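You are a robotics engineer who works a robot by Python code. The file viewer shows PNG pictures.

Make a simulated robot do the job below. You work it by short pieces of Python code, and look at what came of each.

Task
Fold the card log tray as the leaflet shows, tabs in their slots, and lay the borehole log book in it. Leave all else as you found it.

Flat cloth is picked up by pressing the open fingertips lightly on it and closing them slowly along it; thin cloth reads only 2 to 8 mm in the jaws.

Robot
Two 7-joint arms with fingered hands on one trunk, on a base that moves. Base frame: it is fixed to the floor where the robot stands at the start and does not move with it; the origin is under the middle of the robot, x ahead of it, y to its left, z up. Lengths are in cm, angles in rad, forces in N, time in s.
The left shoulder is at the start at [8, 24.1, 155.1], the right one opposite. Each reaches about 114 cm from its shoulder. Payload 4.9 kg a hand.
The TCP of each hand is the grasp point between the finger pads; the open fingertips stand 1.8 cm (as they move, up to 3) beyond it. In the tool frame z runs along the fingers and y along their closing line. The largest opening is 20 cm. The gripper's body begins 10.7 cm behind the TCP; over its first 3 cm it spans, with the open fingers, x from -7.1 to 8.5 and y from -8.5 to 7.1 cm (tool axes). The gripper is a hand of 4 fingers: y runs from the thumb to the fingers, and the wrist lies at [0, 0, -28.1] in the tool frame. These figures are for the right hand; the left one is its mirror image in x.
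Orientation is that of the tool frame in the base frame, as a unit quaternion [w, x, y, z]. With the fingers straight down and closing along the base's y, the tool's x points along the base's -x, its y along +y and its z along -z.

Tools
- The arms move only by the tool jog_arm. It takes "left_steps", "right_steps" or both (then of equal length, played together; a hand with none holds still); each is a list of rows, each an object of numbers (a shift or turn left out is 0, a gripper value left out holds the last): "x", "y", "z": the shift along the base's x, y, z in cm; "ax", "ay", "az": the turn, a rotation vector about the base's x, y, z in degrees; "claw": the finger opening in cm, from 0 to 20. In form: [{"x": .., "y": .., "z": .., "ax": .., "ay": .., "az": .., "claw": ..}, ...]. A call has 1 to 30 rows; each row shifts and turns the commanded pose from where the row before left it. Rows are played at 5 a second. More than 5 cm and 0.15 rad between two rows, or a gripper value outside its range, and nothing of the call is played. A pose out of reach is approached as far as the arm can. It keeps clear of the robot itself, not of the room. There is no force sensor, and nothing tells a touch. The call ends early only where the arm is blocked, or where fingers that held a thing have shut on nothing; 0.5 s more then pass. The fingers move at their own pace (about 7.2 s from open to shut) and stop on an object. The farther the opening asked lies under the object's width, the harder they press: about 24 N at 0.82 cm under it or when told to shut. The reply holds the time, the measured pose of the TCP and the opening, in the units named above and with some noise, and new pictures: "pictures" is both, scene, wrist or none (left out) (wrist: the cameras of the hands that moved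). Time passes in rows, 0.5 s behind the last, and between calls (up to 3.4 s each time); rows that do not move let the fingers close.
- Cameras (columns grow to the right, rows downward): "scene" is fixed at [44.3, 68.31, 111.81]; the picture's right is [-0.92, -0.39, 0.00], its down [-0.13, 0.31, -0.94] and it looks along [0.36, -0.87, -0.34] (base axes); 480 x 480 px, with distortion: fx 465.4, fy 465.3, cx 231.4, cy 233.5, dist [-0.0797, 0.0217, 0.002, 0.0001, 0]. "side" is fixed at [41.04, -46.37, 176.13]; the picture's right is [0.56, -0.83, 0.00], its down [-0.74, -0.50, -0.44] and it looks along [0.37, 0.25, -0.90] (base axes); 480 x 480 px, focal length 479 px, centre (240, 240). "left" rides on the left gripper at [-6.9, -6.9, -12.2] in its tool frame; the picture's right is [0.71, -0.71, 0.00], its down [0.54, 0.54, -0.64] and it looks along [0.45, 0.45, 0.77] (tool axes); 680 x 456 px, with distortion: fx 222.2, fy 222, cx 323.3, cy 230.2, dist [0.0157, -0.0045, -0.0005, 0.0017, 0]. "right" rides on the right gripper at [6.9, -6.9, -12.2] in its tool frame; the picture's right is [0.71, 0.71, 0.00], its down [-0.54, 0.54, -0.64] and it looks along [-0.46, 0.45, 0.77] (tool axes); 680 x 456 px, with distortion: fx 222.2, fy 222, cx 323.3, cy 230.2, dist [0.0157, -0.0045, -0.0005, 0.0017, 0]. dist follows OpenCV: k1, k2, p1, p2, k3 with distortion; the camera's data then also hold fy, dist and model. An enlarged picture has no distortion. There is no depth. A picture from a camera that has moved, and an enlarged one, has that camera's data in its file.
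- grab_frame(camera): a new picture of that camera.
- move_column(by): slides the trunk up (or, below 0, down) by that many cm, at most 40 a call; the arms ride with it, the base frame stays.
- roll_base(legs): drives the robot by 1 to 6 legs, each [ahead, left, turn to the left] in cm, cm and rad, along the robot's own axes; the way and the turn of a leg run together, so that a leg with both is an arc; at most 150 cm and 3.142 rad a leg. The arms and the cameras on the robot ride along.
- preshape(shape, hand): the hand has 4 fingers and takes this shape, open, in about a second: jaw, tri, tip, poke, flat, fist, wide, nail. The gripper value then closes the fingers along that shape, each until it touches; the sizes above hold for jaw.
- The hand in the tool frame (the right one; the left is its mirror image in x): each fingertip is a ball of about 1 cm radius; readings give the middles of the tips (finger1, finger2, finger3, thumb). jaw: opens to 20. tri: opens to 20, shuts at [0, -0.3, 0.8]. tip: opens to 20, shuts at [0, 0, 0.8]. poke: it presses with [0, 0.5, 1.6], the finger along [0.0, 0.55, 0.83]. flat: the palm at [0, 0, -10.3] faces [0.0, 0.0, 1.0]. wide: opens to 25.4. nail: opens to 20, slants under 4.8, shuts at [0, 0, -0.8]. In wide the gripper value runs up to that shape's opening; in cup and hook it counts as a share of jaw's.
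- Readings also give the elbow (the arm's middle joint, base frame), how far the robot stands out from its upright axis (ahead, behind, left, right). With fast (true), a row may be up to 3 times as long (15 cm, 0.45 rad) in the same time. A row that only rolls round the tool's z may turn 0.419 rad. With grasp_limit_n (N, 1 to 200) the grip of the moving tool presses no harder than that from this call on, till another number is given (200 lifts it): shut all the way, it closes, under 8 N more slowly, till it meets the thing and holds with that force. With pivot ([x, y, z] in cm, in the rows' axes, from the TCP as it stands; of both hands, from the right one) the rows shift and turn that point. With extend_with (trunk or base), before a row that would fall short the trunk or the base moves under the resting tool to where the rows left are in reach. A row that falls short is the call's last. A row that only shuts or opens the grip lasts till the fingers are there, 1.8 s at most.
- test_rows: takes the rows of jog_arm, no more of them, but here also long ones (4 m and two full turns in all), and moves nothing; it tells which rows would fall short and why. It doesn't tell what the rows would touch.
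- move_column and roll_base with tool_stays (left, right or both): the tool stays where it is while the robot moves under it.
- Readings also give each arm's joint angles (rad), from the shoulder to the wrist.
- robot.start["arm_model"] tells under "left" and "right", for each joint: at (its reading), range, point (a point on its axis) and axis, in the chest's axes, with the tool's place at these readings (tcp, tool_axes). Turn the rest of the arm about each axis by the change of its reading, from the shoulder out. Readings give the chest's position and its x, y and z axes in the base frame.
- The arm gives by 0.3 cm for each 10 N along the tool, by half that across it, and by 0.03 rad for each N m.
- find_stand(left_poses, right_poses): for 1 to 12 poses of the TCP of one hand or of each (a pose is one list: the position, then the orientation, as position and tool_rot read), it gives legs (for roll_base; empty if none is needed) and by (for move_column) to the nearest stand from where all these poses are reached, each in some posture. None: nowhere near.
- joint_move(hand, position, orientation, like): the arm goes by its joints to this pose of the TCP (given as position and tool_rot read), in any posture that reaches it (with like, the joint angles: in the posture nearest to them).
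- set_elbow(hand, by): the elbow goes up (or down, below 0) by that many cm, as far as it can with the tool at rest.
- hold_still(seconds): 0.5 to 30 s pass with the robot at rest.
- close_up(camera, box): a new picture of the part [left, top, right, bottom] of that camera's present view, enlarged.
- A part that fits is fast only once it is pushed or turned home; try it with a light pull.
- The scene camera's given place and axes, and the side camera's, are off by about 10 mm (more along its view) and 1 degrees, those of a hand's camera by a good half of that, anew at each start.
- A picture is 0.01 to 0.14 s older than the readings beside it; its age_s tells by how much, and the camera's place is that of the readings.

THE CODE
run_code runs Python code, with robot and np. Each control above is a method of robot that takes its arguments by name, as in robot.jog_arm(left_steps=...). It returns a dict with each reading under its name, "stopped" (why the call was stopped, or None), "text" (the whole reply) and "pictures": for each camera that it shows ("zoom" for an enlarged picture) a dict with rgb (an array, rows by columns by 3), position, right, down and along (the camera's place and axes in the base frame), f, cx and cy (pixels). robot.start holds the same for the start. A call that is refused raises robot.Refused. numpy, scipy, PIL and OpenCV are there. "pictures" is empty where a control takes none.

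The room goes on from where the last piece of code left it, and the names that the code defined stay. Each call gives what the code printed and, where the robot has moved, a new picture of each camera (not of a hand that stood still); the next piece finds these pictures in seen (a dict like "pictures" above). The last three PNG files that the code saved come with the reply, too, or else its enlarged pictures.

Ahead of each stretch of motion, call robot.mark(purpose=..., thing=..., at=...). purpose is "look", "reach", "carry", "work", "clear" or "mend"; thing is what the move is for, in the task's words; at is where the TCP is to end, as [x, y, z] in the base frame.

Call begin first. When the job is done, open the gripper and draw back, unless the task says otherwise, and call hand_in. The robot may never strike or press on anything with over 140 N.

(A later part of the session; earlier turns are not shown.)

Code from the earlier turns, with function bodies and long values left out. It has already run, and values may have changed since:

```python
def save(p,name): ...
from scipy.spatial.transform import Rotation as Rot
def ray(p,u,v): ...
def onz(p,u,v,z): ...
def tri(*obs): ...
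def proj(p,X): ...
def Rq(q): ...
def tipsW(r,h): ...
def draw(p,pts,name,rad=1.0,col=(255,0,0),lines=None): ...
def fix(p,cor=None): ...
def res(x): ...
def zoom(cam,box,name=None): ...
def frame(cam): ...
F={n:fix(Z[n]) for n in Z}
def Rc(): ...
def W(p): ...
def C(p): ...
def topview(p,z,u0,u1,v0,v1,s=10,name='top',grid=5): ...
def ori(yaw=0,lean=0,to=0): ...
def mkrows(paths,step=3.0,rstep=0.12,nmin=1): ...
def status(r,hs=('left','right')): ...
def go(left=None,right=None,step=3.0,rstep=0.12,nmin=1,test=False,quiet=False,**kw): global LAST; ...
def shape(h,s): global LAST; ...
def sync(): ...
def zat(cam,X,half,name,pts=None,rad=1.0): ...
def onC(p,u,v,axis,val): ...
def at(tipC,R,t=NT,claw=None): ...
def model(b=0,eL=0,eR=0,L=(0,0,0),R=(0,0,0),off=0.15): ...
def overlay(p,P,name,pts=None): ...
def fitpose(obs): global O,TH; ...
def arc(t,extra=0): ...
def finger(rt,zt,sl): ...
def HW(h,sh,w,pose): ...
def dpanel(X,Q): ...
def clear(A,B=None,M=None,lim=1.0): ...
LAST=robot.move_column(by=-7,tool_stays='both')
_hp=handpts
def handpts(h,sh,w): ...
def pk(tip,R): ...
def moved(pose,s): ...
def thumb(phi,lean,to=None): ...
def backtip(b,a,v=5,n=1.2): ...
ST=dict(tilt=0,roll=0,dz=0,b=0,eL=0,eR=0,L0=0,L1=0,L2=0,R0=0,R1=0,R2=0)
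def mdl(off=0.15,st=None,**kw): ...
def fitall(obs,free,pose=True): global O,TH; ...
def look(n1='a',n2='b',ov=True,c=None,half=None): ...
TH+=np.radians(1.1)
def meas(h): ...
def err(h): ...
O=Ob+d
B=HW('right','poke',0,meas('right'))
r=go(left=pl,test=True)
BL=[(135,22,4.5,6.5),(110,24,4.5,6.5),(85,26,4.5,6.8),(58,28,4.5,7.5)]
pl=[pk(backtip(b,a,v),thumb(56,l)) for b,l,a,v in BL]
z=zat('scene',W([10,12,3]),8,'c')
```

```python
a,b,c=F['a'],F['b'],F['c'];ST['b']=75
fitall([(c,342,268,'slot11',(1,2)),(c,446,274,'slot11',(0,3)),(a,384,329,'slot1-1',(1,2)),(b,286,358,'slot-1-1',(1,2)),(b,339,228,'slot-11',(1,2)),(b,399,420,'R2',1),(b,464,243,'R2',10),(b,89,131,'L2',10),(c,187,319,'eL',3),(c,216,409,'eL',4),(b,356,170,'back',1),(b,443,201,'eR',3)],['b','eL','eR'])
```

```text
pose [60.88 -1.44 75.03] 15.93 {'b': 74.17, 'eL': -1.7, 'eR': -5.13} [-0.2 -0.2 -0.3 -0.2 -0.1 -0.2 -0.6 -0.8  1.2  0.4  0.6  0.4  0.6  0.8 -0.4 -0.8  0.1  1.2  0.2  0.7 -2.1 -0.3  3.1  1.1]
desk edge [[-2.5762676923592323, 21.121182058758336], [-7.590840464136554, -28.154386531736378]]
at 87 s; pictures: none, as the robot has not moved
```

```python
def eartip(s,e,b,a=3.7,l=6.0,off=1.2):
    b,e=np.radians([b,e]);d=np.array([np.cos(b),0,np.sin(b)]);n=np.array([-d[2],0,d[0]]);V=np.array([0,1.,0])
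    g=s*V*np.cos(e)+n*np.sin(e);m=n*np.cos(e)-s*V*np.sin(e)
    return np.array([10.08,s*9.08,.15])+a*d+l*g-off*m
B=HW('right','poke',0,meas('right'))
EB=[(-8,74),(20,80),(50,82),(80,77),(110,71),(140,67),(170,64)]
for phi,lean,to in[(60,20,50),(70,22,45),(80,22,40)]:
  print(phi,lean,to)
  for e,b in EB:
    p=pk(eartip(1,e,b),thumb(phi,lean,to));print('  ',e,eartip(1,e,b),clear(HW('left','poke',0,p),B,mdl(0,b=b,eL=e),1.2))
```

```text
60 20 50
   -8 [13.04 14.85  3.15] eL:th -0.00
   20 [ 9.81 15.13  3.95] eL:th -0.00
   50 [ 6.81 13.86  4.35] eL:th -0.00
   80 [ 5.36 11.3   5.04] back:f3 1.14, eL:f3 0.99, eL:th -0.00
   110 [5.57 8.16 5.62] other:f2 -0.20, eL:th 0.00
   140 [7.13 5.26 5.42] other:f2 0.37, eL:th 0.00
   170 [9.7  3.38 4.45] back:th 0.60, eL:th -0.06
70 22 45
   -8 [13.04 14.85  3.15] eL:th -0.00
   20 [ 9.81 15.13  3.95] eL:th -0.00
   50 [ 6.81 13.86  4.35] eL:th -0.00
   80 [ 5.36 11.3   5.04] back:f3 0.73, eL:f3 0.72, eL:th -0.00
   110 [5.57 8.16 5.62] other:f2 1.01, eL:th 0.00
   140 [7.13 5.26 5.42] back:f3 1.20, eL:th 0.00
   170 [9.7  3.38 4.45] back:th 0.72, eL:th -0.00
80 22 40
   -8 [13.04 14.85  3.15] eL:th -0.00
   20 [ 9.81 15.13  3.95] eL:th -0.00
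   50 [ 6.81 13.86  4.35] eL:th -0.00
   80 [ 5.36 11.3   5.04] back:f3 0.90, eL:f3 0.92, eL:th -0.00
   110 [5.57 8.16 5.62] back:f3 0.76, eL:f3 0.95, eL:th 0.00
   140 [7.13 5.26 5.42] other:f1 1.06, back:f3 0.85, eL:th 0.00
   170 [9.7  3.38 4.45] back:th 0.95, eL:th -0.00
at 87 s; pictures: none, as the robot has not moved
```

```python
Re=thumb(72,22,48)
EB=[(-10,74),(10,78),(30,82),(50,82),(70,79),(90,75),(110,71),(125,69),(140,67)]
pl=[pk(eartip(1,e,b,a=3.6),Re) for e,b in EB]
r=go(left=pl+[pk(eartip(1,172,62),Re)],test=True)
if 'every row' in r['text']:
    robot.mark(purpose='work',thing='left ear of the card log tray',at=pk(eartip(1,170,64),Re)[0].tolist())
    go(left=pl,step=[2.2]+[1.2]*8);ST.update(b=67,eL=140);look();z=zat('scene',W([8,6,4]),8,'c')
```

```text
13 every row is in reach
left fingertips at the last pose, as now bent (base frame): [[67.0, 6.1, 84.3], [70.4, 2.7, 85.0], [73.7, 5.7, 83.3], [69.6, 4.3, 79.5]]
t 91.0 stopped None
left C [7.17 5.28 6.15] err [-0.07 -0.02  0.01] rot err [ 0.34 -0.06  0.05] w 0.0 q [0.117, 0.459, -0.379, 1.428, 0.567, -1.901, -1.21]
   tipsC [[4.97, 7.43, 10.29], [7.2, 3.28, 10.88], [11.22, 5.19, 9.38], [6.97, 5.09, 5.54]] tool [[-3.39, 0.03, -3.89], [-0.04, 3.39, -3.86], [3.31, 0.1, -3.99], [-0.03, 0.02, 0.67]]
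right C [ 2.   -3.19  1.85] err [-0.04  0.07  0.82] rot err [-0.07 -0.72  0.2 ] w 0.0 q [0.0, 0.051, -0.431, 1.829, -0.129, -1.433, -2.779]
   tipsC [[-0.4, -6.27, 5.28], [-2.7, -2.24, 3.77], [1.02, 0.44, 5.36], [2.42, -3.33, 1.11]] tool [[3.46, -0.06, -3.87], [0.04, 3.42, -3.87], [-3.4, -0.01, -3.86], [0.06, -0.06, 0.86]]
at 91 s; pictures: scene, left, side, a.png, b.png, c.png
```

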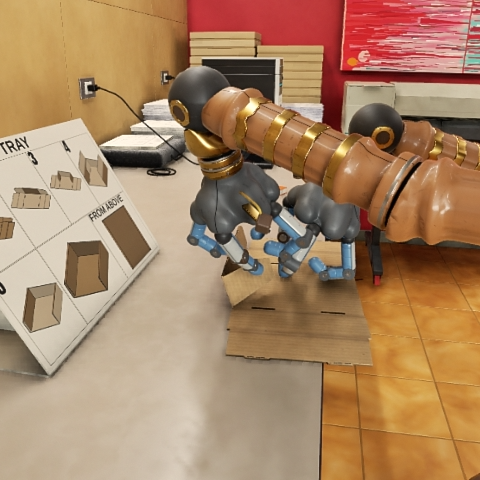

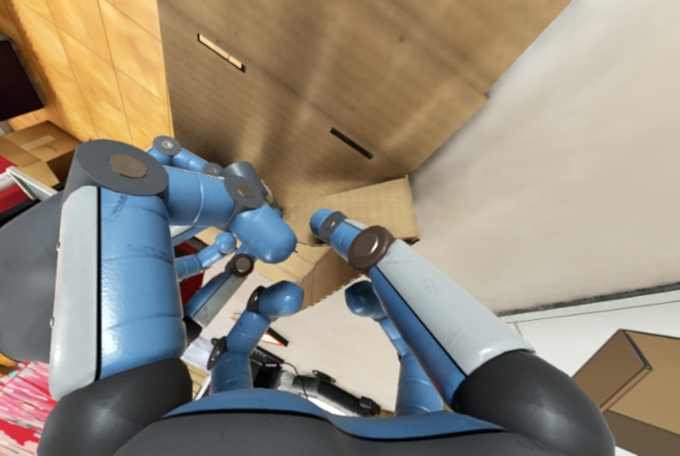

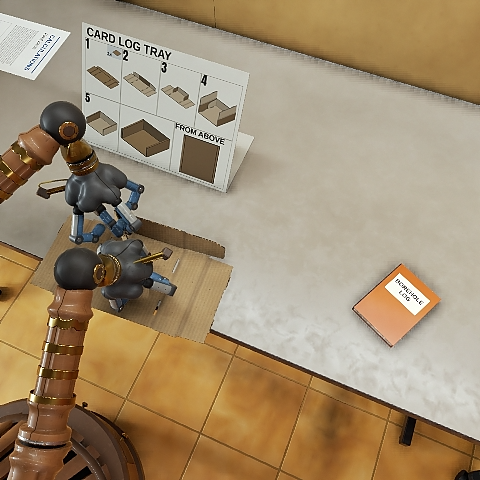

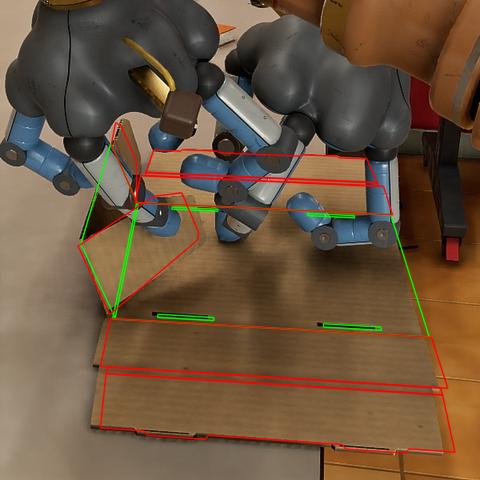

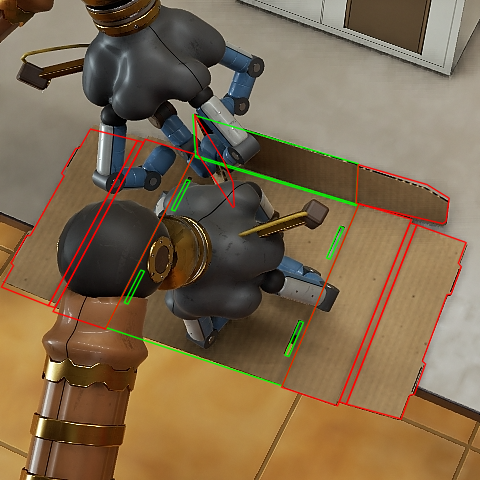

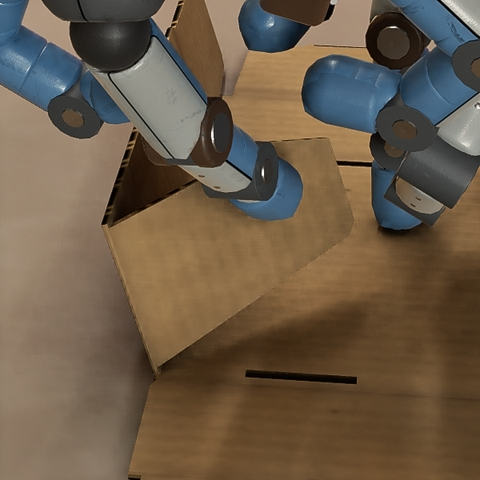

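```python
c=F['c']
fitall([(c,246,373,'slot11',(1,2)),(c,357,380,'slot11',(0,3)),(c,336,163,'slot-11',(1,2))][:2]+[(c,248,48,'R2',10),(c,330,139,'eL',3,-.15),(c,354,218,'eL',4,-.15),(c,108,226,'eL',1,-.15)],['b','eL'])
pl=[pk(eartip(1,e,b,a=3.55),Re) for e,b in[(150,66),(160,65),(169,63)]]
go(left=pl,step=0.6);ST.update(b=63,eL=167);z=zat('scene',W([8,6,4]),8,'c');zat('side',W([11,0,4]),12,'b');zat('left',W([10,5,4]),7,'a');
```

```text
pose [61.2  -1.63 75.03] 15.31 {'b': 71.44, 'eL': 136.05} [ 1.  -1.8  0.6 -1.9  0.5 -4.  -1.7  0.5  0.9  2.8 -1.2  3.3]
desk edge [[-3.0559455058765312, 21.3579622934239], [-7.5400510502525275, -27.96870795165647]]
t 93.2 stopped None
left C [9.66 3.47 5.27] err [-0.11  0.    0.09] rot err [0.12 0.   0.07] w 0.0 q [0.079, 0.538, -0.377, 1.283, 0.581, -1.829, -1.223]
   tipsC [[7.45, 5.61, 9.41], [9.72, 1.49, 10.01], [13.72, 3.43, 8.5], [9.46, 3.27, 4.66]] tool [[-3.39, 0.03, -3.89], [-0.04, 3.39, -3.86], [3.31, 0.1, -3.99], [-0.03, 0.02, 0.67]]
right C [ 1.72 -3.1   1.97] err [-0.11 -0.13  0.94] rot err [ 0.   -0.82  0.22] w 0.0 q [0.0, 0.051, -0.431, 1.829, -0.129, -1.431, -2.779]
   tipsC [[-0.65, -6.21, 5.39], [-3.0, -2.2, 3.88], [0.69, 0.52, 5.48], [2.1, -3.08, 1.19]] tool [[3.46, -0.06, -3.87], [0.04, 3.42, -3.87], [-3.4, -0.01, -3.86], [-0.08, 0.02, 0.87]]
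at 93 s; pictures: scene, left, side, c.png, b.png, a.png
```

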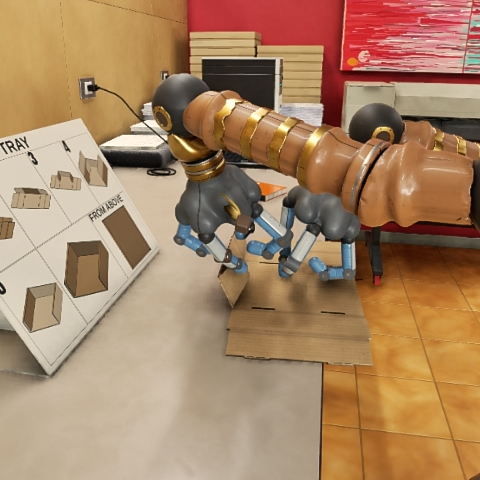

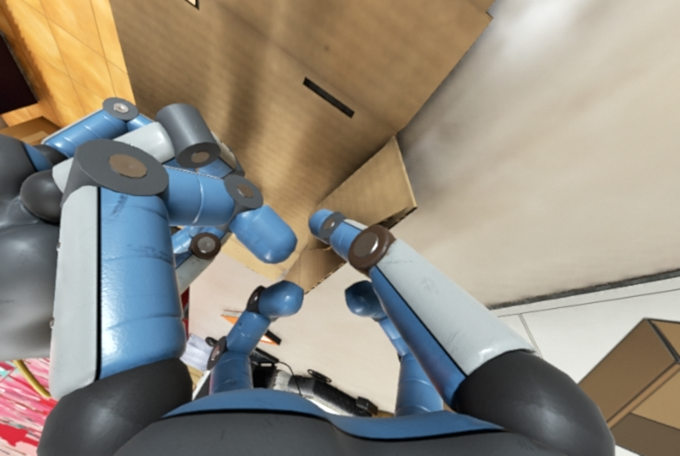

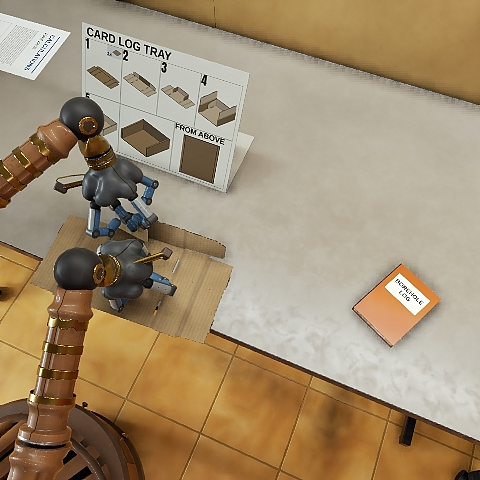

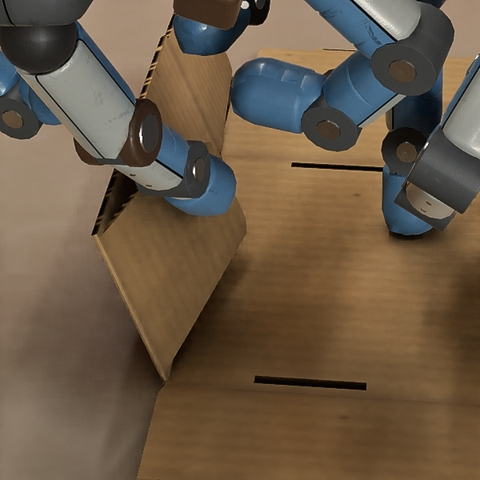

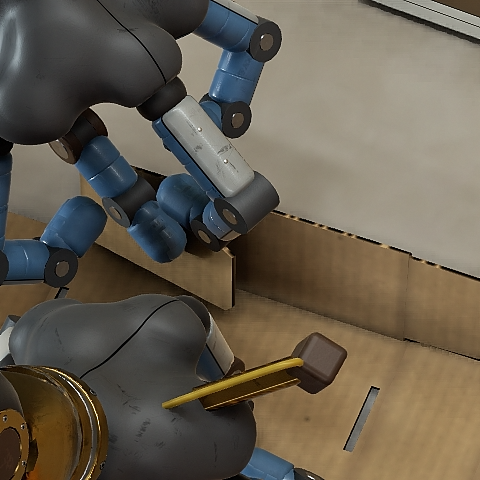

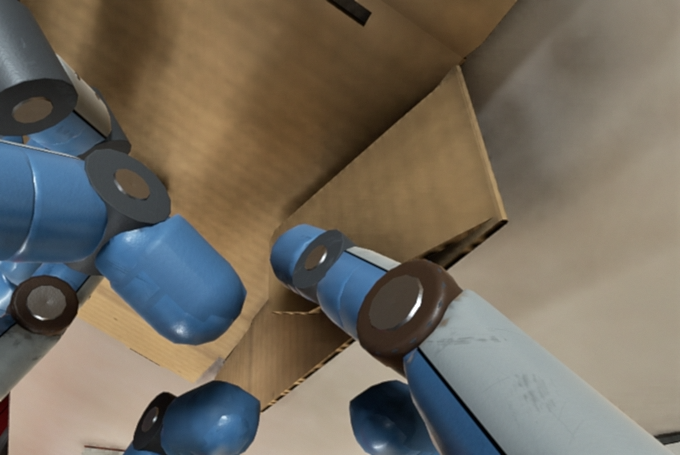

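```python
c,b=F['c'],F['b']
fitall([(c,254,379,'slot11',(1,2)),(c,366,386,'slot11',(0,3)),(c,291,165,'slot-11',(1,2)),(b,376,387,'slot-11',(1,2)),(b,348,450,'slot-11',(0,3)),(b,409,257,'back',1),(b,231,259,'eL',3,-.15),(b,232,304,'eL',4,-.15),(c,246,234,'eL',4,-.15)],['b','eL'])
e1=min(176,169+(168-ST['eL']))
pl=[pk(eartip(1,e,b,a=3.55),Re) for e,b in[(e1,63),(150,67),(125,71),(100,74),(75,74)]]
go(left=pl,step=[0.3,1.3,1.4,1.4,1.4]);ST.update(b=74,eL=90);z=zat('scene',W([6,8,4]),8,'c');zat('side',W([8,4,4]),14,'b');zat('right',W([6,9,4]),9,'a');
```

```text
pose [61.15 -1.45 75.03] 15.21 {'b': 69.66, 'eL': 168.75} [ 0.8  0.7  0.4  0.8 -0.6  0.3  0.5 -0.6  0.5 -0.   0.1  3.9 -3.1  0.3 -2.5  1.8 -5.2 -7.4]
desk edge [[-3.097992135083669, 21.160330484168124], [-7.495673218226467, -28.174119964691318]]
t 95.7 stopped None
left C [ 6.03 11.84  6.01] err [0.09 0.   0.13] rot err [ 0.11 -0.09  0.21] w 0.0 q [0.218, 0.38, -0.365, 1.534, 0.538, -1.97, -1.297]
   tipsC [[3.8, 13.97, 10.14], [6.08, 9.86, 10.75], [10.08, 11.82, 9.25], [5.82, 11.6, 5.34]] tool [[-3.39, 0.03, -3.89], [-0.04, 3.39, -3.86], [3.31, 0.1, -3.99], [-0.02, 0.04, 0.74]]
right C [ 1.74 -3.29  1.97] err [-0.09 -0.14  0.94] rot err [ 0.   -0.82  0.22] w 0.0 q [0.002, 0.052, -0.431, 1.827, -0.129, -1.429, -2.779]
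   tipsC [[-0.63, -6.41, 5.39], [-2.98, -2.41, 3.88], [0.71, 0.32, 5.48], [2.12, -3.28, 1.19]] tool [[3.46, -0.06, -3.87], [0.04, 3.42, -3.87], [-3.4, -0.01, -3.86], [-0.08, 0.02, 0.87]]
at 96 s; pictures: scene, left, side, c.png, b.png, a.png
```

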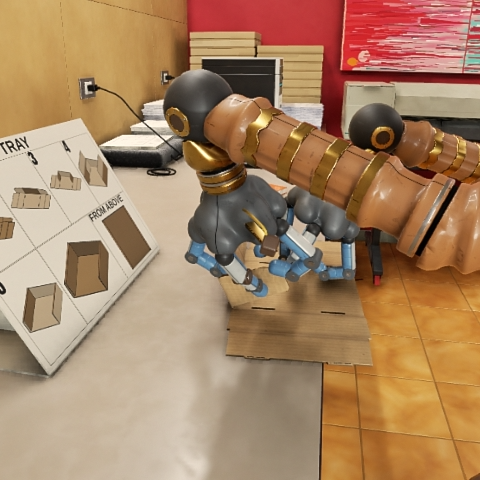

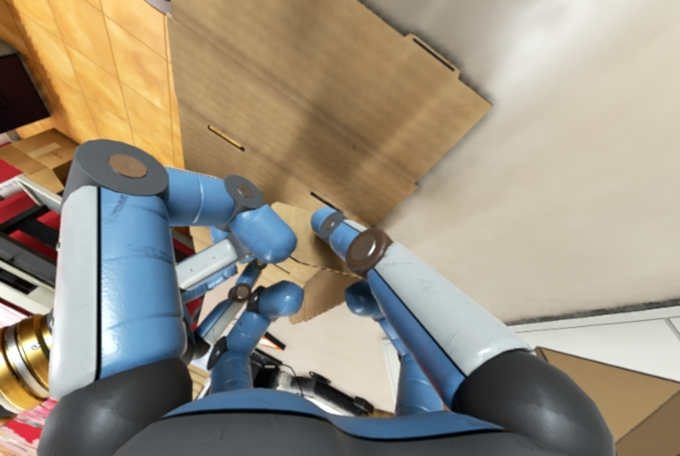

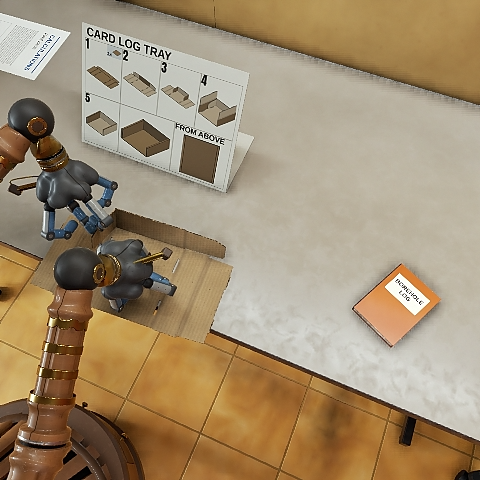

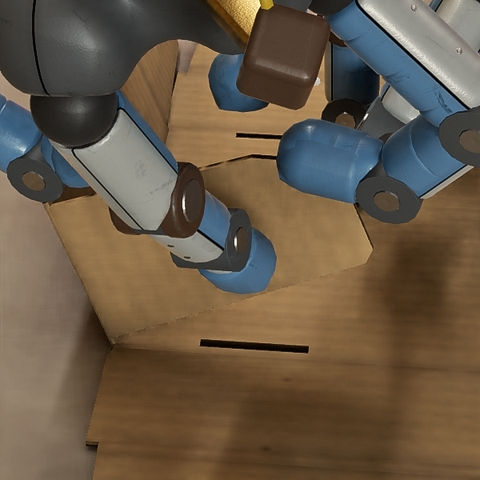

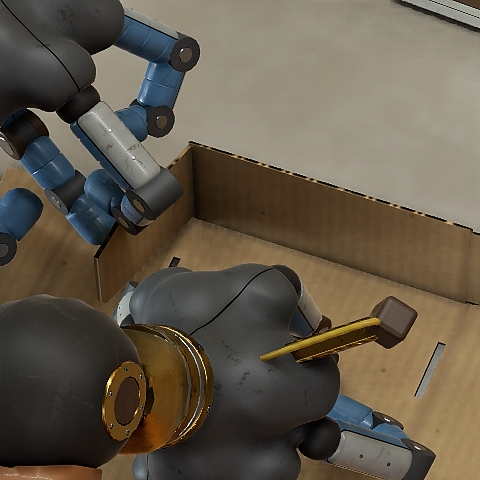

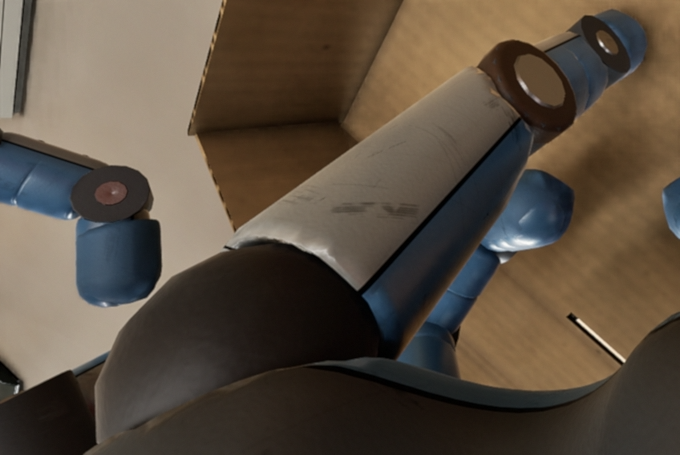

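```python
c,b=F['c'],F['b']
fitall([(c,200,342,'slot11',(1,2)),(c,308,349,'slot11',(0,3)),(c,236,135,'slot-11',(1,2)),(b,443,343,'slot-11',(1,2)),(b,419,397,'slot-11',(0,3)),(b,472,231,'back',1),(b,98,259,'eL',3),(b,104,301,'eL',4),(c,373,250,'eL',4,-.15),(c,367,262,'eL',5,-.15),(c,253,158,'eL',2,-.15)],['b','eL'])
print(tri((b,98,259),(c,330,163)),tri((b,102,301),(c,373,250)),tri((b,190,142),(c,47,204)),mdl()['eL'],mdl(-.15)['back'])
```

```text
pose [61.12 -1.49 75.03] 15.36 {'b': 65.88, 'eL': 87.32} [ 2.4  0.9  2.4  0.6 -0.6  0.4 -0.2 -0.3  0.1 -0.   0.9  0.7  2.4 -0.2  0.4  0.8 -1.8  0.4 -1.   1.8 -1.2  0.6]
desk edge [[-3.002027970795888, 21.207102228435037], [-7.526266300382478, -28.115903230854446]]
(array([61.54,  8.48, 82.65]), [0.09, 0.09]) (array([60.19,  8.15, 79.69]), [0.03, 0.03]) (array([70.75, 10.46, 80.42]), [0.04, 0.04]) [[10.2   8.93  0.44]
 [12.36  8.93  5.26]
 [ 5.63  9.26  7.7 ]
 [ 2.99  9.38  7.65]
 [ 1.67  9.38  4.7 ]
 [ 1.82  9.36  4.2 ]] [[10.22 -9.08  0.09]
 [12.55 -9.08  5.31]
 [12.55  9.08  5.31]
 [10.22  9.08  0.09]]
at 96 s; pictures: none, as the robot has not moved
```

```python
RF=ori(-225);ReR=thumb(-72,20,-55);ST['eR']=-3
FT=np.array([0,0,1.9])
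def fl(p,R=None): return at(p,RF if R is None else R,FT)
pl=[pk([4.5,13,8],thumb(65,15,48)),(W([1,10.5,12]),RF,None),None]
pr=[pk([2,-4,4],ori(75,22,172)),pk([11,-15,7.8],thumb(-60,8,-70)),pk(eartip(-1,-14,66,a=3.7),ReR)]
B=HW('left','flat',0,fl([0.8,9.3,1.3]))
for e,b in [(-14,66),(10,72),(50,78),(90,72),(110,70),(140,68),(168,64)]:
    print(e,clear(HW('right','poke',0,pk(eartip(-1,e,b),ReR)),B,mdl(0,b=b,eR=e),1.2))
r=go(left=pl,right=pr,test=True)
if 'every row' in r['text']:
    robot.mark(purpose='reach',thing='right ear of the card log tray',at=pr[-1][0].tolist())
    go(left=pl,right=pr,step=[2,2.5,1.5],quiet=True);shape('left','flat');status(LAST);look()
```

```text
-14 eR:th -0.26
10 eR:th -0.00
50 eR:th 0.00
90 eR:th -0.00
110 eR:th 0.00
140 eR:th -0.00
168 other:f2 1.10, back:th 1.12, eR:th -0.00
13 every row is in reach
left fingertips at the last pose, as now bent (base frame): [[56.3, 10.5, 91.0], [57.6, 5.9, 91.0], [62.2, 7.2, 91.0], [59.2, 8.8, 86.3]]
right fingertips at the last pose, as now bent (base frame): [[76.6, -14.7, 82.2], [77.8, -10.1, 83.1], [82.3, -10.9, 81.7], [78.3, -11.8, 77.6]]
left flat 19.53 [[-3.32, 0.49, 1.93], [0.11, 3.48, 1.94], [3.33, 0.39, 1.89], [-0.06, 2.7, -0.86]] None
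t 100.8 stopped None
left C [ 0.91 10.41 11.94] err [-0.09 -0.09 -0.06] rot err [-0.06 -0.1   0.21] w 19.53 q [0.616, 0.543, -1.204, 1.874, 0.56, -2.012, -1.286]
   tipsC [[-1.79, 12.4, 10.0], [-1.46, 7.86, 10.0], [3.0, 7.78, 10.06], [-1.04, 8.53, 12.8]] tool [[-3.32, 0.49, 1.93], [0.11, 3.48, 1.94], [3.33, 0.39, 1.89], [-0.06, 2.7, -0.86]]
right C [ 13.95 -14.6    3.27] err [-0.13  0.05 -0.01] rot err [-0.17 -0.29  0.1 ] w 0.0 q [-0.056, 0.864, -0.066, 0.637, 0.298, -1.737, -2.047]
   tipsC [[11.45, -16.85, 7.23], [13.7, -12.59, 8.02], [17.89, -14.57, 6.57], [13.85, -14.32, 2.45]] tool [[3.46, -0.06, -3.87], [0.04, 3.42, -3.87], [-3.4, -0.01, -3.86], [-0.08, 0.02, 0.87]]
at 101 s; pictures: scene, right, left, side, a.png, b.png
```

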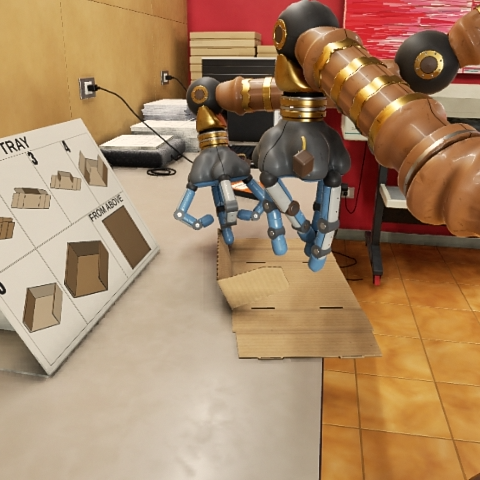

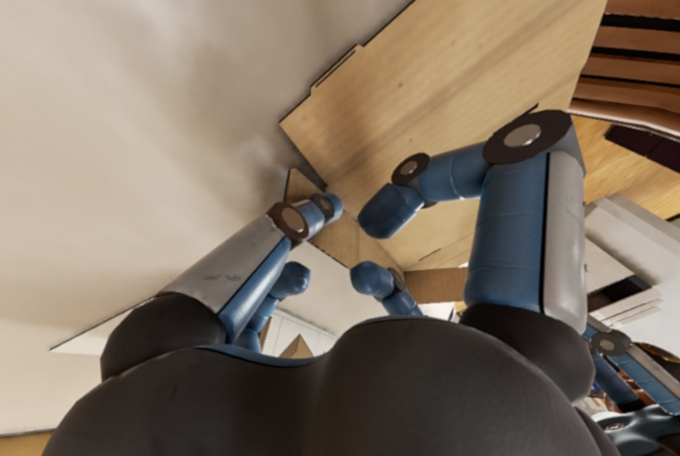

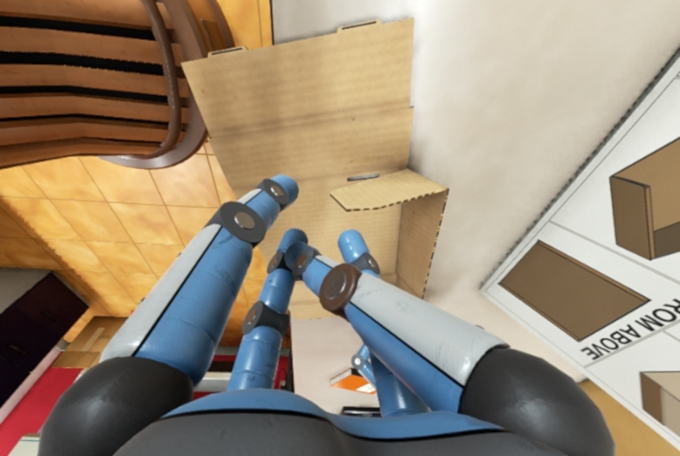

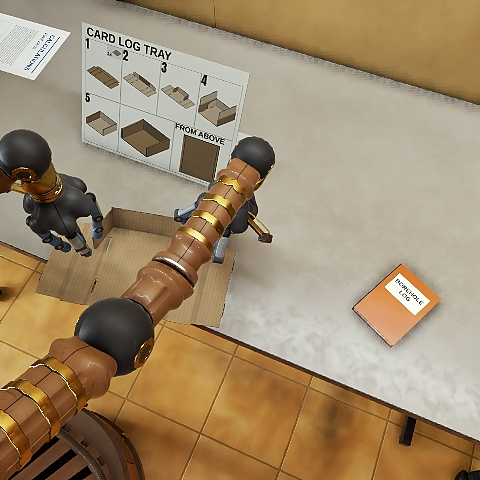

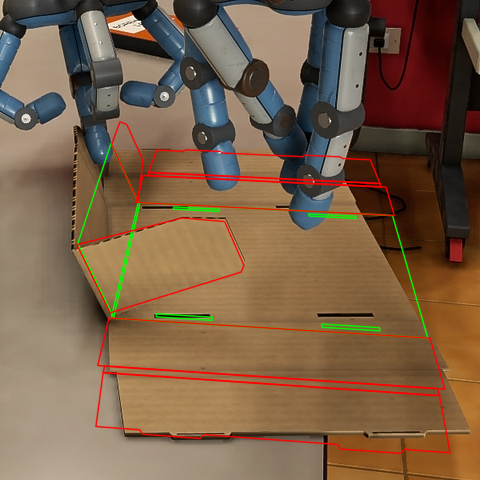

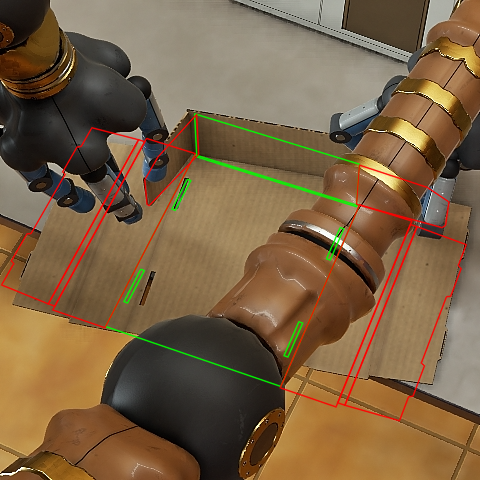

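```python
look(ov=False);zoom('left',[170,0,510,228],'c');
```

```text
at 101 s; pictures: a.png, b.png, c.png
```

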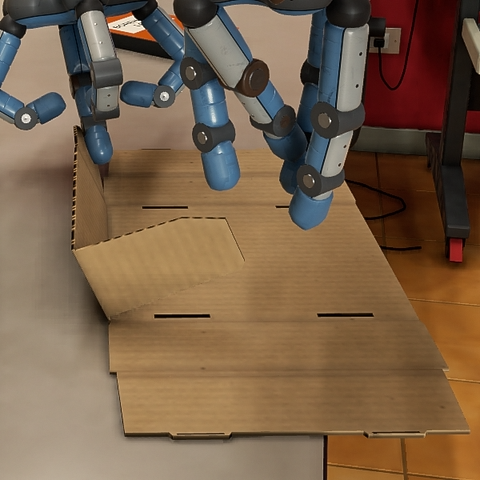

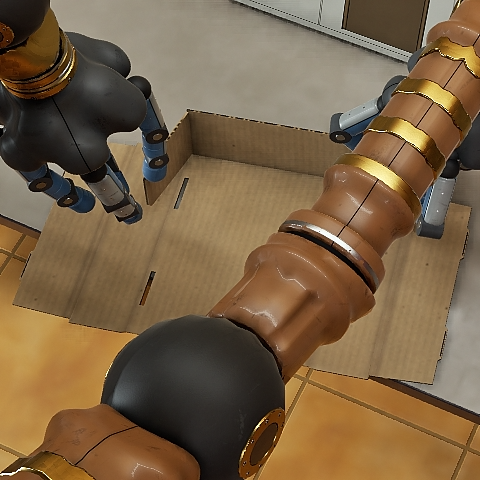

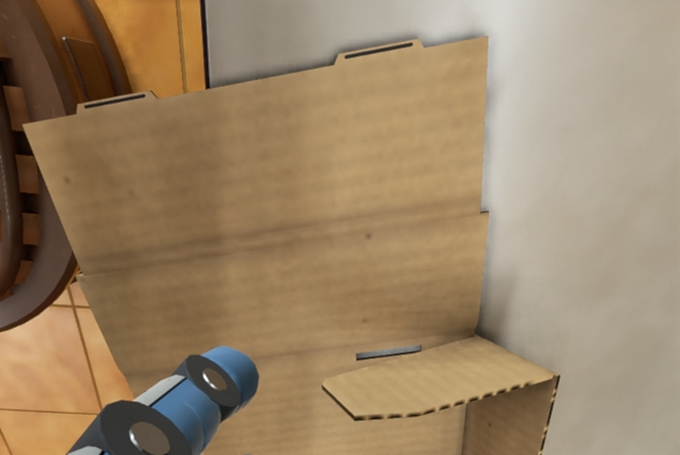

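```python
a,b,c=F['a'],F['b'],F['c']
fitall([(a,154,316,'slot11',(1,2)),(a,373.5,314.5,'slot1-1',(1,2)),(a,142,207,'slot-11',(1,2)),(b,187,178,'slot11',(1,2)),(b,141,305,'slot1-1',(1,2)),(b,472,207,'R2',10),(b,433,383,'R2',1),(b,13,304,'L2',1),(a,469,431,'L2',1),(a,226,219,'eL',3,-.15),(a,244,263,'eL',4,-.15),(c,355,416,'eL',3,-.15),(b,191,111,'back',2)],['b','eL'])
status(LAST)
zat('right',W([11,-15,2]),7,'c');overlay(F['c'],mdl(),'c');overlay(a,mdl(),'a')
```

```text
pose [62.59 -1.86 75.03] 23.07 {'b': 65.39, 'eL': 85.75} [ 0.3 -0.1 -0.7  0.3  0.7  0.6  0.7  0.2  1.5  0.3  0.1  0.6 -0.3  1.6  0.3  0.1  1.  -1.3 -2.6  2.4 -1.1  0.7 -0.3  1.  -4.1 -0. ]
desk edge [[-1.3351888767218254, 22.32640534569419], [-12.43584019544, -25.943700727322064]]
t 100.8 stopped None
left C [ 1.09 11.1  11.94] err [-0.1  -0.08 -0.06] rot err [-0.07 -0.09  0.21] w 19.53 q [0.616, 0.543, -1.204, 1.874, 0.56, -2.012, -1.286]
   tipsC [[-1.32, 13.43, 10.0], [-1.6, 8.89, 10.0], [2.81, 8.22, 10.06], [-1.09, 9.5, 12.8]] tool [[-3.32, 0.49, 1.93], [0.11, 3.48, 1.94], [3.33, 0.39, 1.89], [-0.06, 2.7, -0.86]]
right C [ 10.66 -15.43   3.27] err [-0.12  0.07 -0.01] rot err [-0.2  -0.27  0.1 ] w 0.0 q [-0.056, 0.864, -0.066, 0.637, 0.298, -1.737, -2.047]
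   tipsC [[7.88, -17.33, 7.23], [10.68, -13.41, 8.02], [14.57, -15.94, 6.57], [10.6, -15.14, 2.45]] tool [[3.46, -0.06, -3.87], [0.04, 3.42, -3.87], [-3.4, -0.01, -3.86], [-0.08, 0.02, 0.87]]
at 101 s; pictures: c.png, a.png
```

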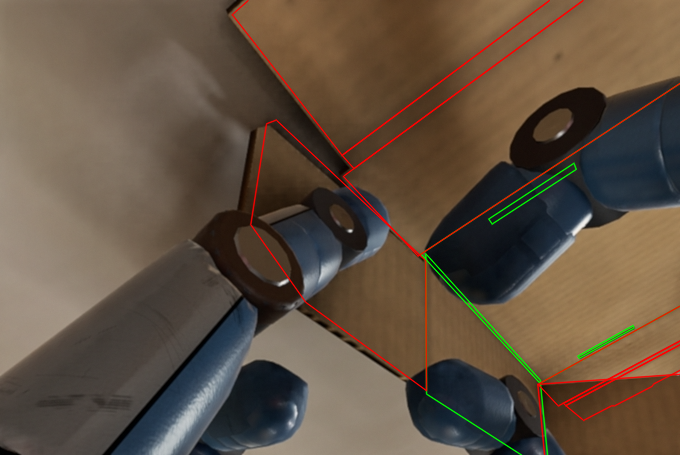

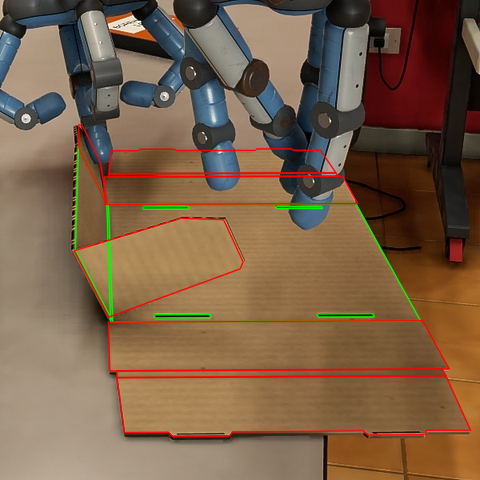

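```python
def chk(h,sh,w,path,M=None,B=None,lim=0.5,step=1.0):
    rows,poses=mkrows({h:path},step)
    for p in poses[h]:
        s=clear(HW(h,sh,w if w is not None else p[2],p),B,M,lim)
        if s: print('  ',C(p[0]),s)
ST['eR']=-5
ReR=thumb(-78,16,-80)
pr=[pk([10.3,-15.3,7.2],ReR),pk([14.6,-15.3,7.0],ReR),pk([14.3,-15,2.9],ReR)]
chk('right','poke',0,pr,mdl(0))
piv=W([1.7,11,0]);Oo,THo=O.copy(),TH
for dth in(-4,-8.5,-13):
    Rz=Rot.from_euler('z',dth,degrees=True).as_matrix();O=piv+Rz@(Oo-piv);TH=THo+np.radians(dth)
    pr.append(pk(eartip(-1,0,66,a=3.6),thumb(-76,18,-70)))
print(O,np.degrees(TH))
r=go(right=pr,test=True)
if 'every row' in r['text']:
    robot.mark(purpose='mend',thing='card log tray blank',at=pr[-1][0].tolist())
    go(right=pr,step=[2,2,1.5,0.9,0.9,0.9]);ST['eR']=0;look(ov=False);zoom('left',[170,0,510,228],'c')
```

```text
[ 10.68 -15.47   4.23] eR:th 0.23
[60.09 -2.2  75.03] 10.067641390046264
10 every row is in reach
right fingertips at the last pose, as now bent (base frame): [[72.6, -17.4, 82.5], [74.4, -13.0, 83.5], [78.9, -14.6, 82.4], [75.0, -14.7, 78.0]]
t 105.2 stopped None
left C [ 1.08 10.95 11.95] err [-0.09 -0.11 -0.05] rot err [-0.05 -0.1   0.21] w 19.53 q [0.616, 0.543, -1.204, 1.873, 0.562, -2.012, -1.286]
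   tipsC [[-1.66, 12.67, 10.07], [-1.09, 8.19, 9.98], [3.31, 8.59, 10.05], [-0.57, 8.92, 12.77]] tool [[-3.21, 0.42, 1.87], [0.07, 3.51, 1.97], [3.22, 0.4, 1.91], [0.02, 2.61, -0.82]]
right C [ 12.55 -15.07   3.69] err [-0.13  0.06 -0.08] rot err [ 0.16 -0.31  0.18] w 0.0 q [-0.005, 0.623, -0.031, 1.087, 0.307, -1.843, -1.902]
   tipsC [[9.61, -17.12, 7.44], [12.12, -13.05, 8.43], [16.24, -15.36, 7.27], [12.53, -14.77, 2.87]] tool [[3.46, -0.06, -3.87], [0.04, 3.42, -3.87], [-3.4, -0.01, -3.86], [-0.08, 0.02, 0.87]]
at 105 s; pictures: scene, right, side, a.png, b.png, c.png
```

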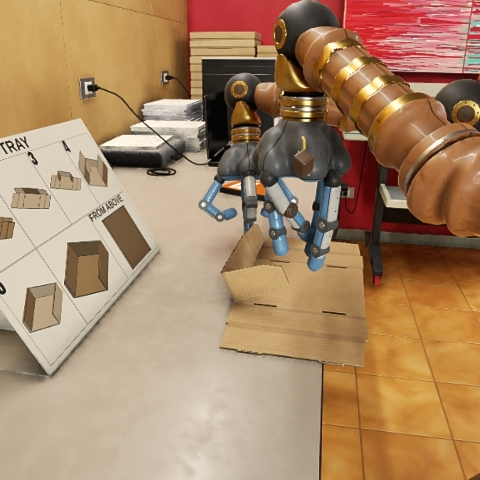

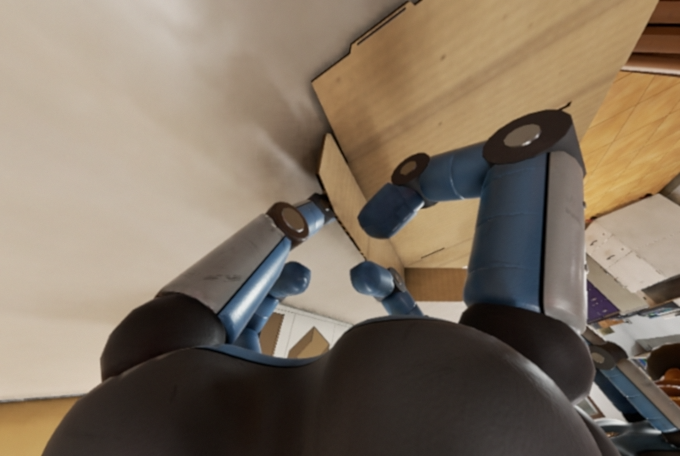

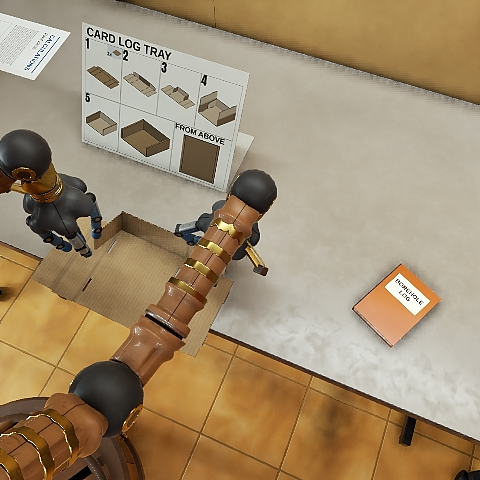

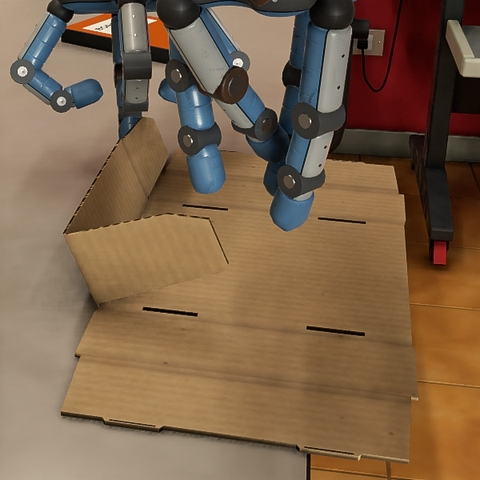

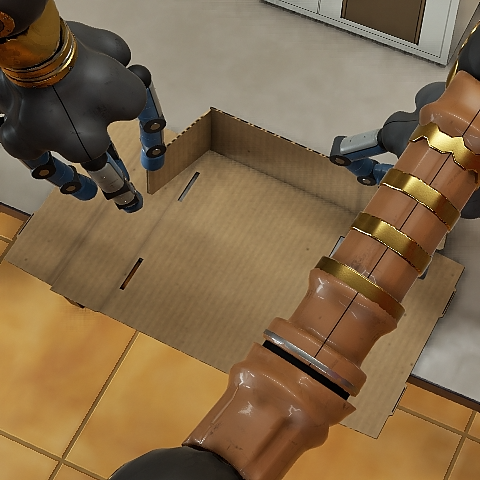

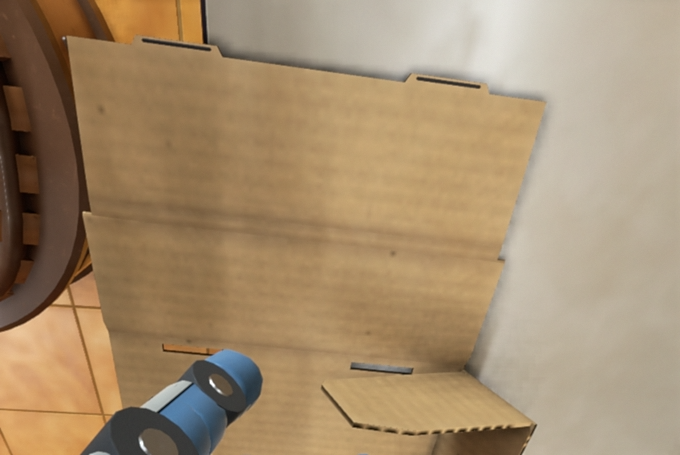

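```python
a,b,c=F['a'],F['b'],F['c']
fitall([(a,143,309,'slot11',(1,2)),(a,365,334.5,'slot1-1',(1,2)),(a,183,205.5,'slot-11',(1,2)),(a,366,222.5,'slot-1-1',(1,2)),(b,197,172,'slot11',(1,2)),(b,122,289,'slot1-1',(1,2)),(b,463,268,'R2',10),(b,376,438,'R2',1),(a,409,459,'L2',1),(a,209,220,'eL',3,-.15),(c,353,427,'eL',3,-.15),(b,212,110,'back',2),(a,152,118,'eR',3)],['b','eL','eR'])
_hp2=handpts
def handpts(h,sh,w):
    if sh!='flat': return _hp2(h,sh,w)
    sx=1 if h=='right' else -1;dirs=[(sx,0),(0,1),(-sx,0),(0,-1)]
    c=np.array([[5.6,-10.9],[4.7,-4.5],[3.9,-.45],[3.3,1.9]]);t=np.array([[5.6,-10.9],[2.6,-5.1],[-.8,-2.5],[-2.6,-.8]]);P=[]
    for i,(f,d) in enumerate(zip([c,c,c,t],dirs)):
        for k,rr in enumerate((1.25,1.1,1.05)):
            for s in np.linspace(0,1,8):
                q=f[k]*(1-s)+f[k+1]*s;P.append([q[0]*d[0],q[0]*d[1]+(0.4*(q[1]+10.9)/12.8 if i in(0,2) else 0),q[1],rr,i])
    Q=_hp(h,'jaw',0);return np.r_[np.array(P),Q[Q[:,4]>3]]
RF=ori(-180);ReR=thumb(-70,24,-55)
pl=[fl([-0.8,6.3,7.5]),fl([-0.5,6.3,2.2]),fl([-0.5,6.3,0.7])]
chk('left','flat',0,pl[:2],mdl(0))
B=HW('left','flat',0,fl([-.5,6.3,1.3]))
EB=[(10,72),(30,76),(50,77),(70,75),(90,72),(110,70),(125,68),(140,67)]
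for e,b in EB+[(170,62)]:
    print(e,clear(HW('right','poke',0,pk(eartip(-1,e,b),ReR)),B,mdl(0,b=b,eR=e),1.2))
go(left=pl,test=True);go(right=[pk(eartip(-1,e,b),ReR) for e,b in EB+[(170,62)]],test=True);
```

```text
pose [60.14 -2.2  75.03] 8.87 {'b': 65.78, 'eL': 86.8, 'eR': -0.14} [-0.  -0.6  0.   0.1  0.2 -0.   0.3  0.8  1.7  0.6  0.   0.2  2.  -1.   0.5  1.2  0.2  1.1 -1.6  0.7 -0.6  0.4 -2.3 -1.7  0.6  1.7]
desk edge [[-4.303475434440042, 21.27587515116797], [-3.226743530929926, -28.242487588405346]]
10 eR:th -0.00
30 eR:th -0.00
50 eR:th -0.00
70 eR:th -0.00
90 eR:th -0.00
110 eR:th -0.00
125 other:f2 0.74, eR:th 0.00
140 other:f2 0.53, eR:th -0.00
170 back:th 0.80, eR:th 0.00
9 every row is in reach
left fingertips at the last pose, as now bent (base frame): [[55.6, 2.9, 75.8], [59.3, 0.5, 75.7], [61.9, 4.0, 75.8], [59.1, 1.3, 78.6]]
11 every row is in reach
right fingertips at the last pose, as now bent (base frame): [[68.5, -7.0, 84.1], [70.1, -2.5, 85.2], [74.5, -3.6, 83.5], [70.2, -3.9, 79.5]]
at 105 s; pictures: scene, side
```

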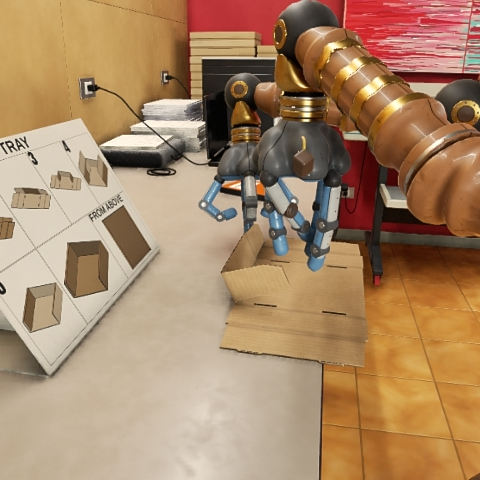

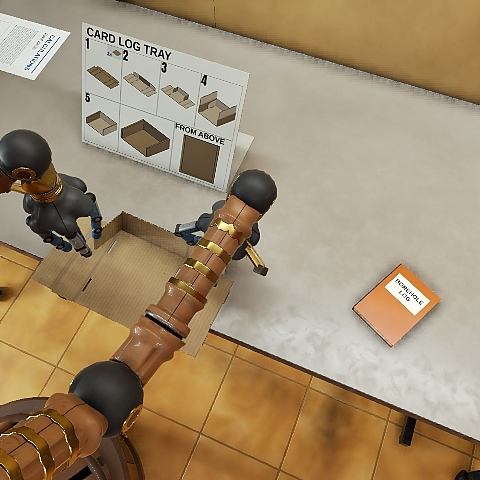

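```python
robot.mark(purpose='reach',thing='base of the card log tray',at=pl[-1][0].tolist())
go(left=pl,step=[2.5,2,0.5],quiet=True)
robot.mark(purpose='work',thing='right ear of the card log tray',at=pk(eartip(-1,170,62),ReR)[0].tolist())
pr=[pk(eartip(-1,e,b,a=3.55),ReR) for e,b in EB+[(152,65),(162,63),(169,62)]]
go(right=pr,step=[1.2]*8+[0.7]*3)
ST.update(b=63,eR=165);zat('scene',W([8,-4,4]),8,'a');zat('side',W([10,0,4]),12,'b');zat('right',W([10,-5,4]),7,'c');
```

```text
t 113.7 stopped None
left C [-0.42  6.1   3.05] err [ 0.08 -0.2   0.45] rot err [-0.49 -0.42  0.42] w 0.01 q [0.613, 0.613, -1.442, 1.717, 0.613, -1.751, -0.475]
   tipsC [[-2.89, 5.5, 1.27], [-0.26, 2.81, 1.3], [2.71, 5.83, 1.29], [-0.38, 3.49, 4.04]] tool [[-2.49, 0.56, 1.77], [0.12, 3.27, 1.78], [3.11, 0.27, 1.79], [0.03, 2.61, -0.97]]
right C [ 9.72 -3.54  5.14] err [-0.11 -0.03 -0.04] rot err [-0.12  0.08  0.05] w 0.0 q [-0.012, 0.634, -0.281, 1.096, 0.55, -1.895, -1.723]
   tipsC [[7.44, -6.13, 9.02], [9.58, -1.86, 10.02], [13.78, -3.6, 8.3], [9.49, -3.36, 4.27]] tool [[3.46, -0.06, -3.87], [0.04, 3.42, -3.87], [-3.4, -0.01, -3.86], [0.05, -0.11, 0.91]]
at 114 s; pictures: scene, right, left, side, a.png, b.png, c.png
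```

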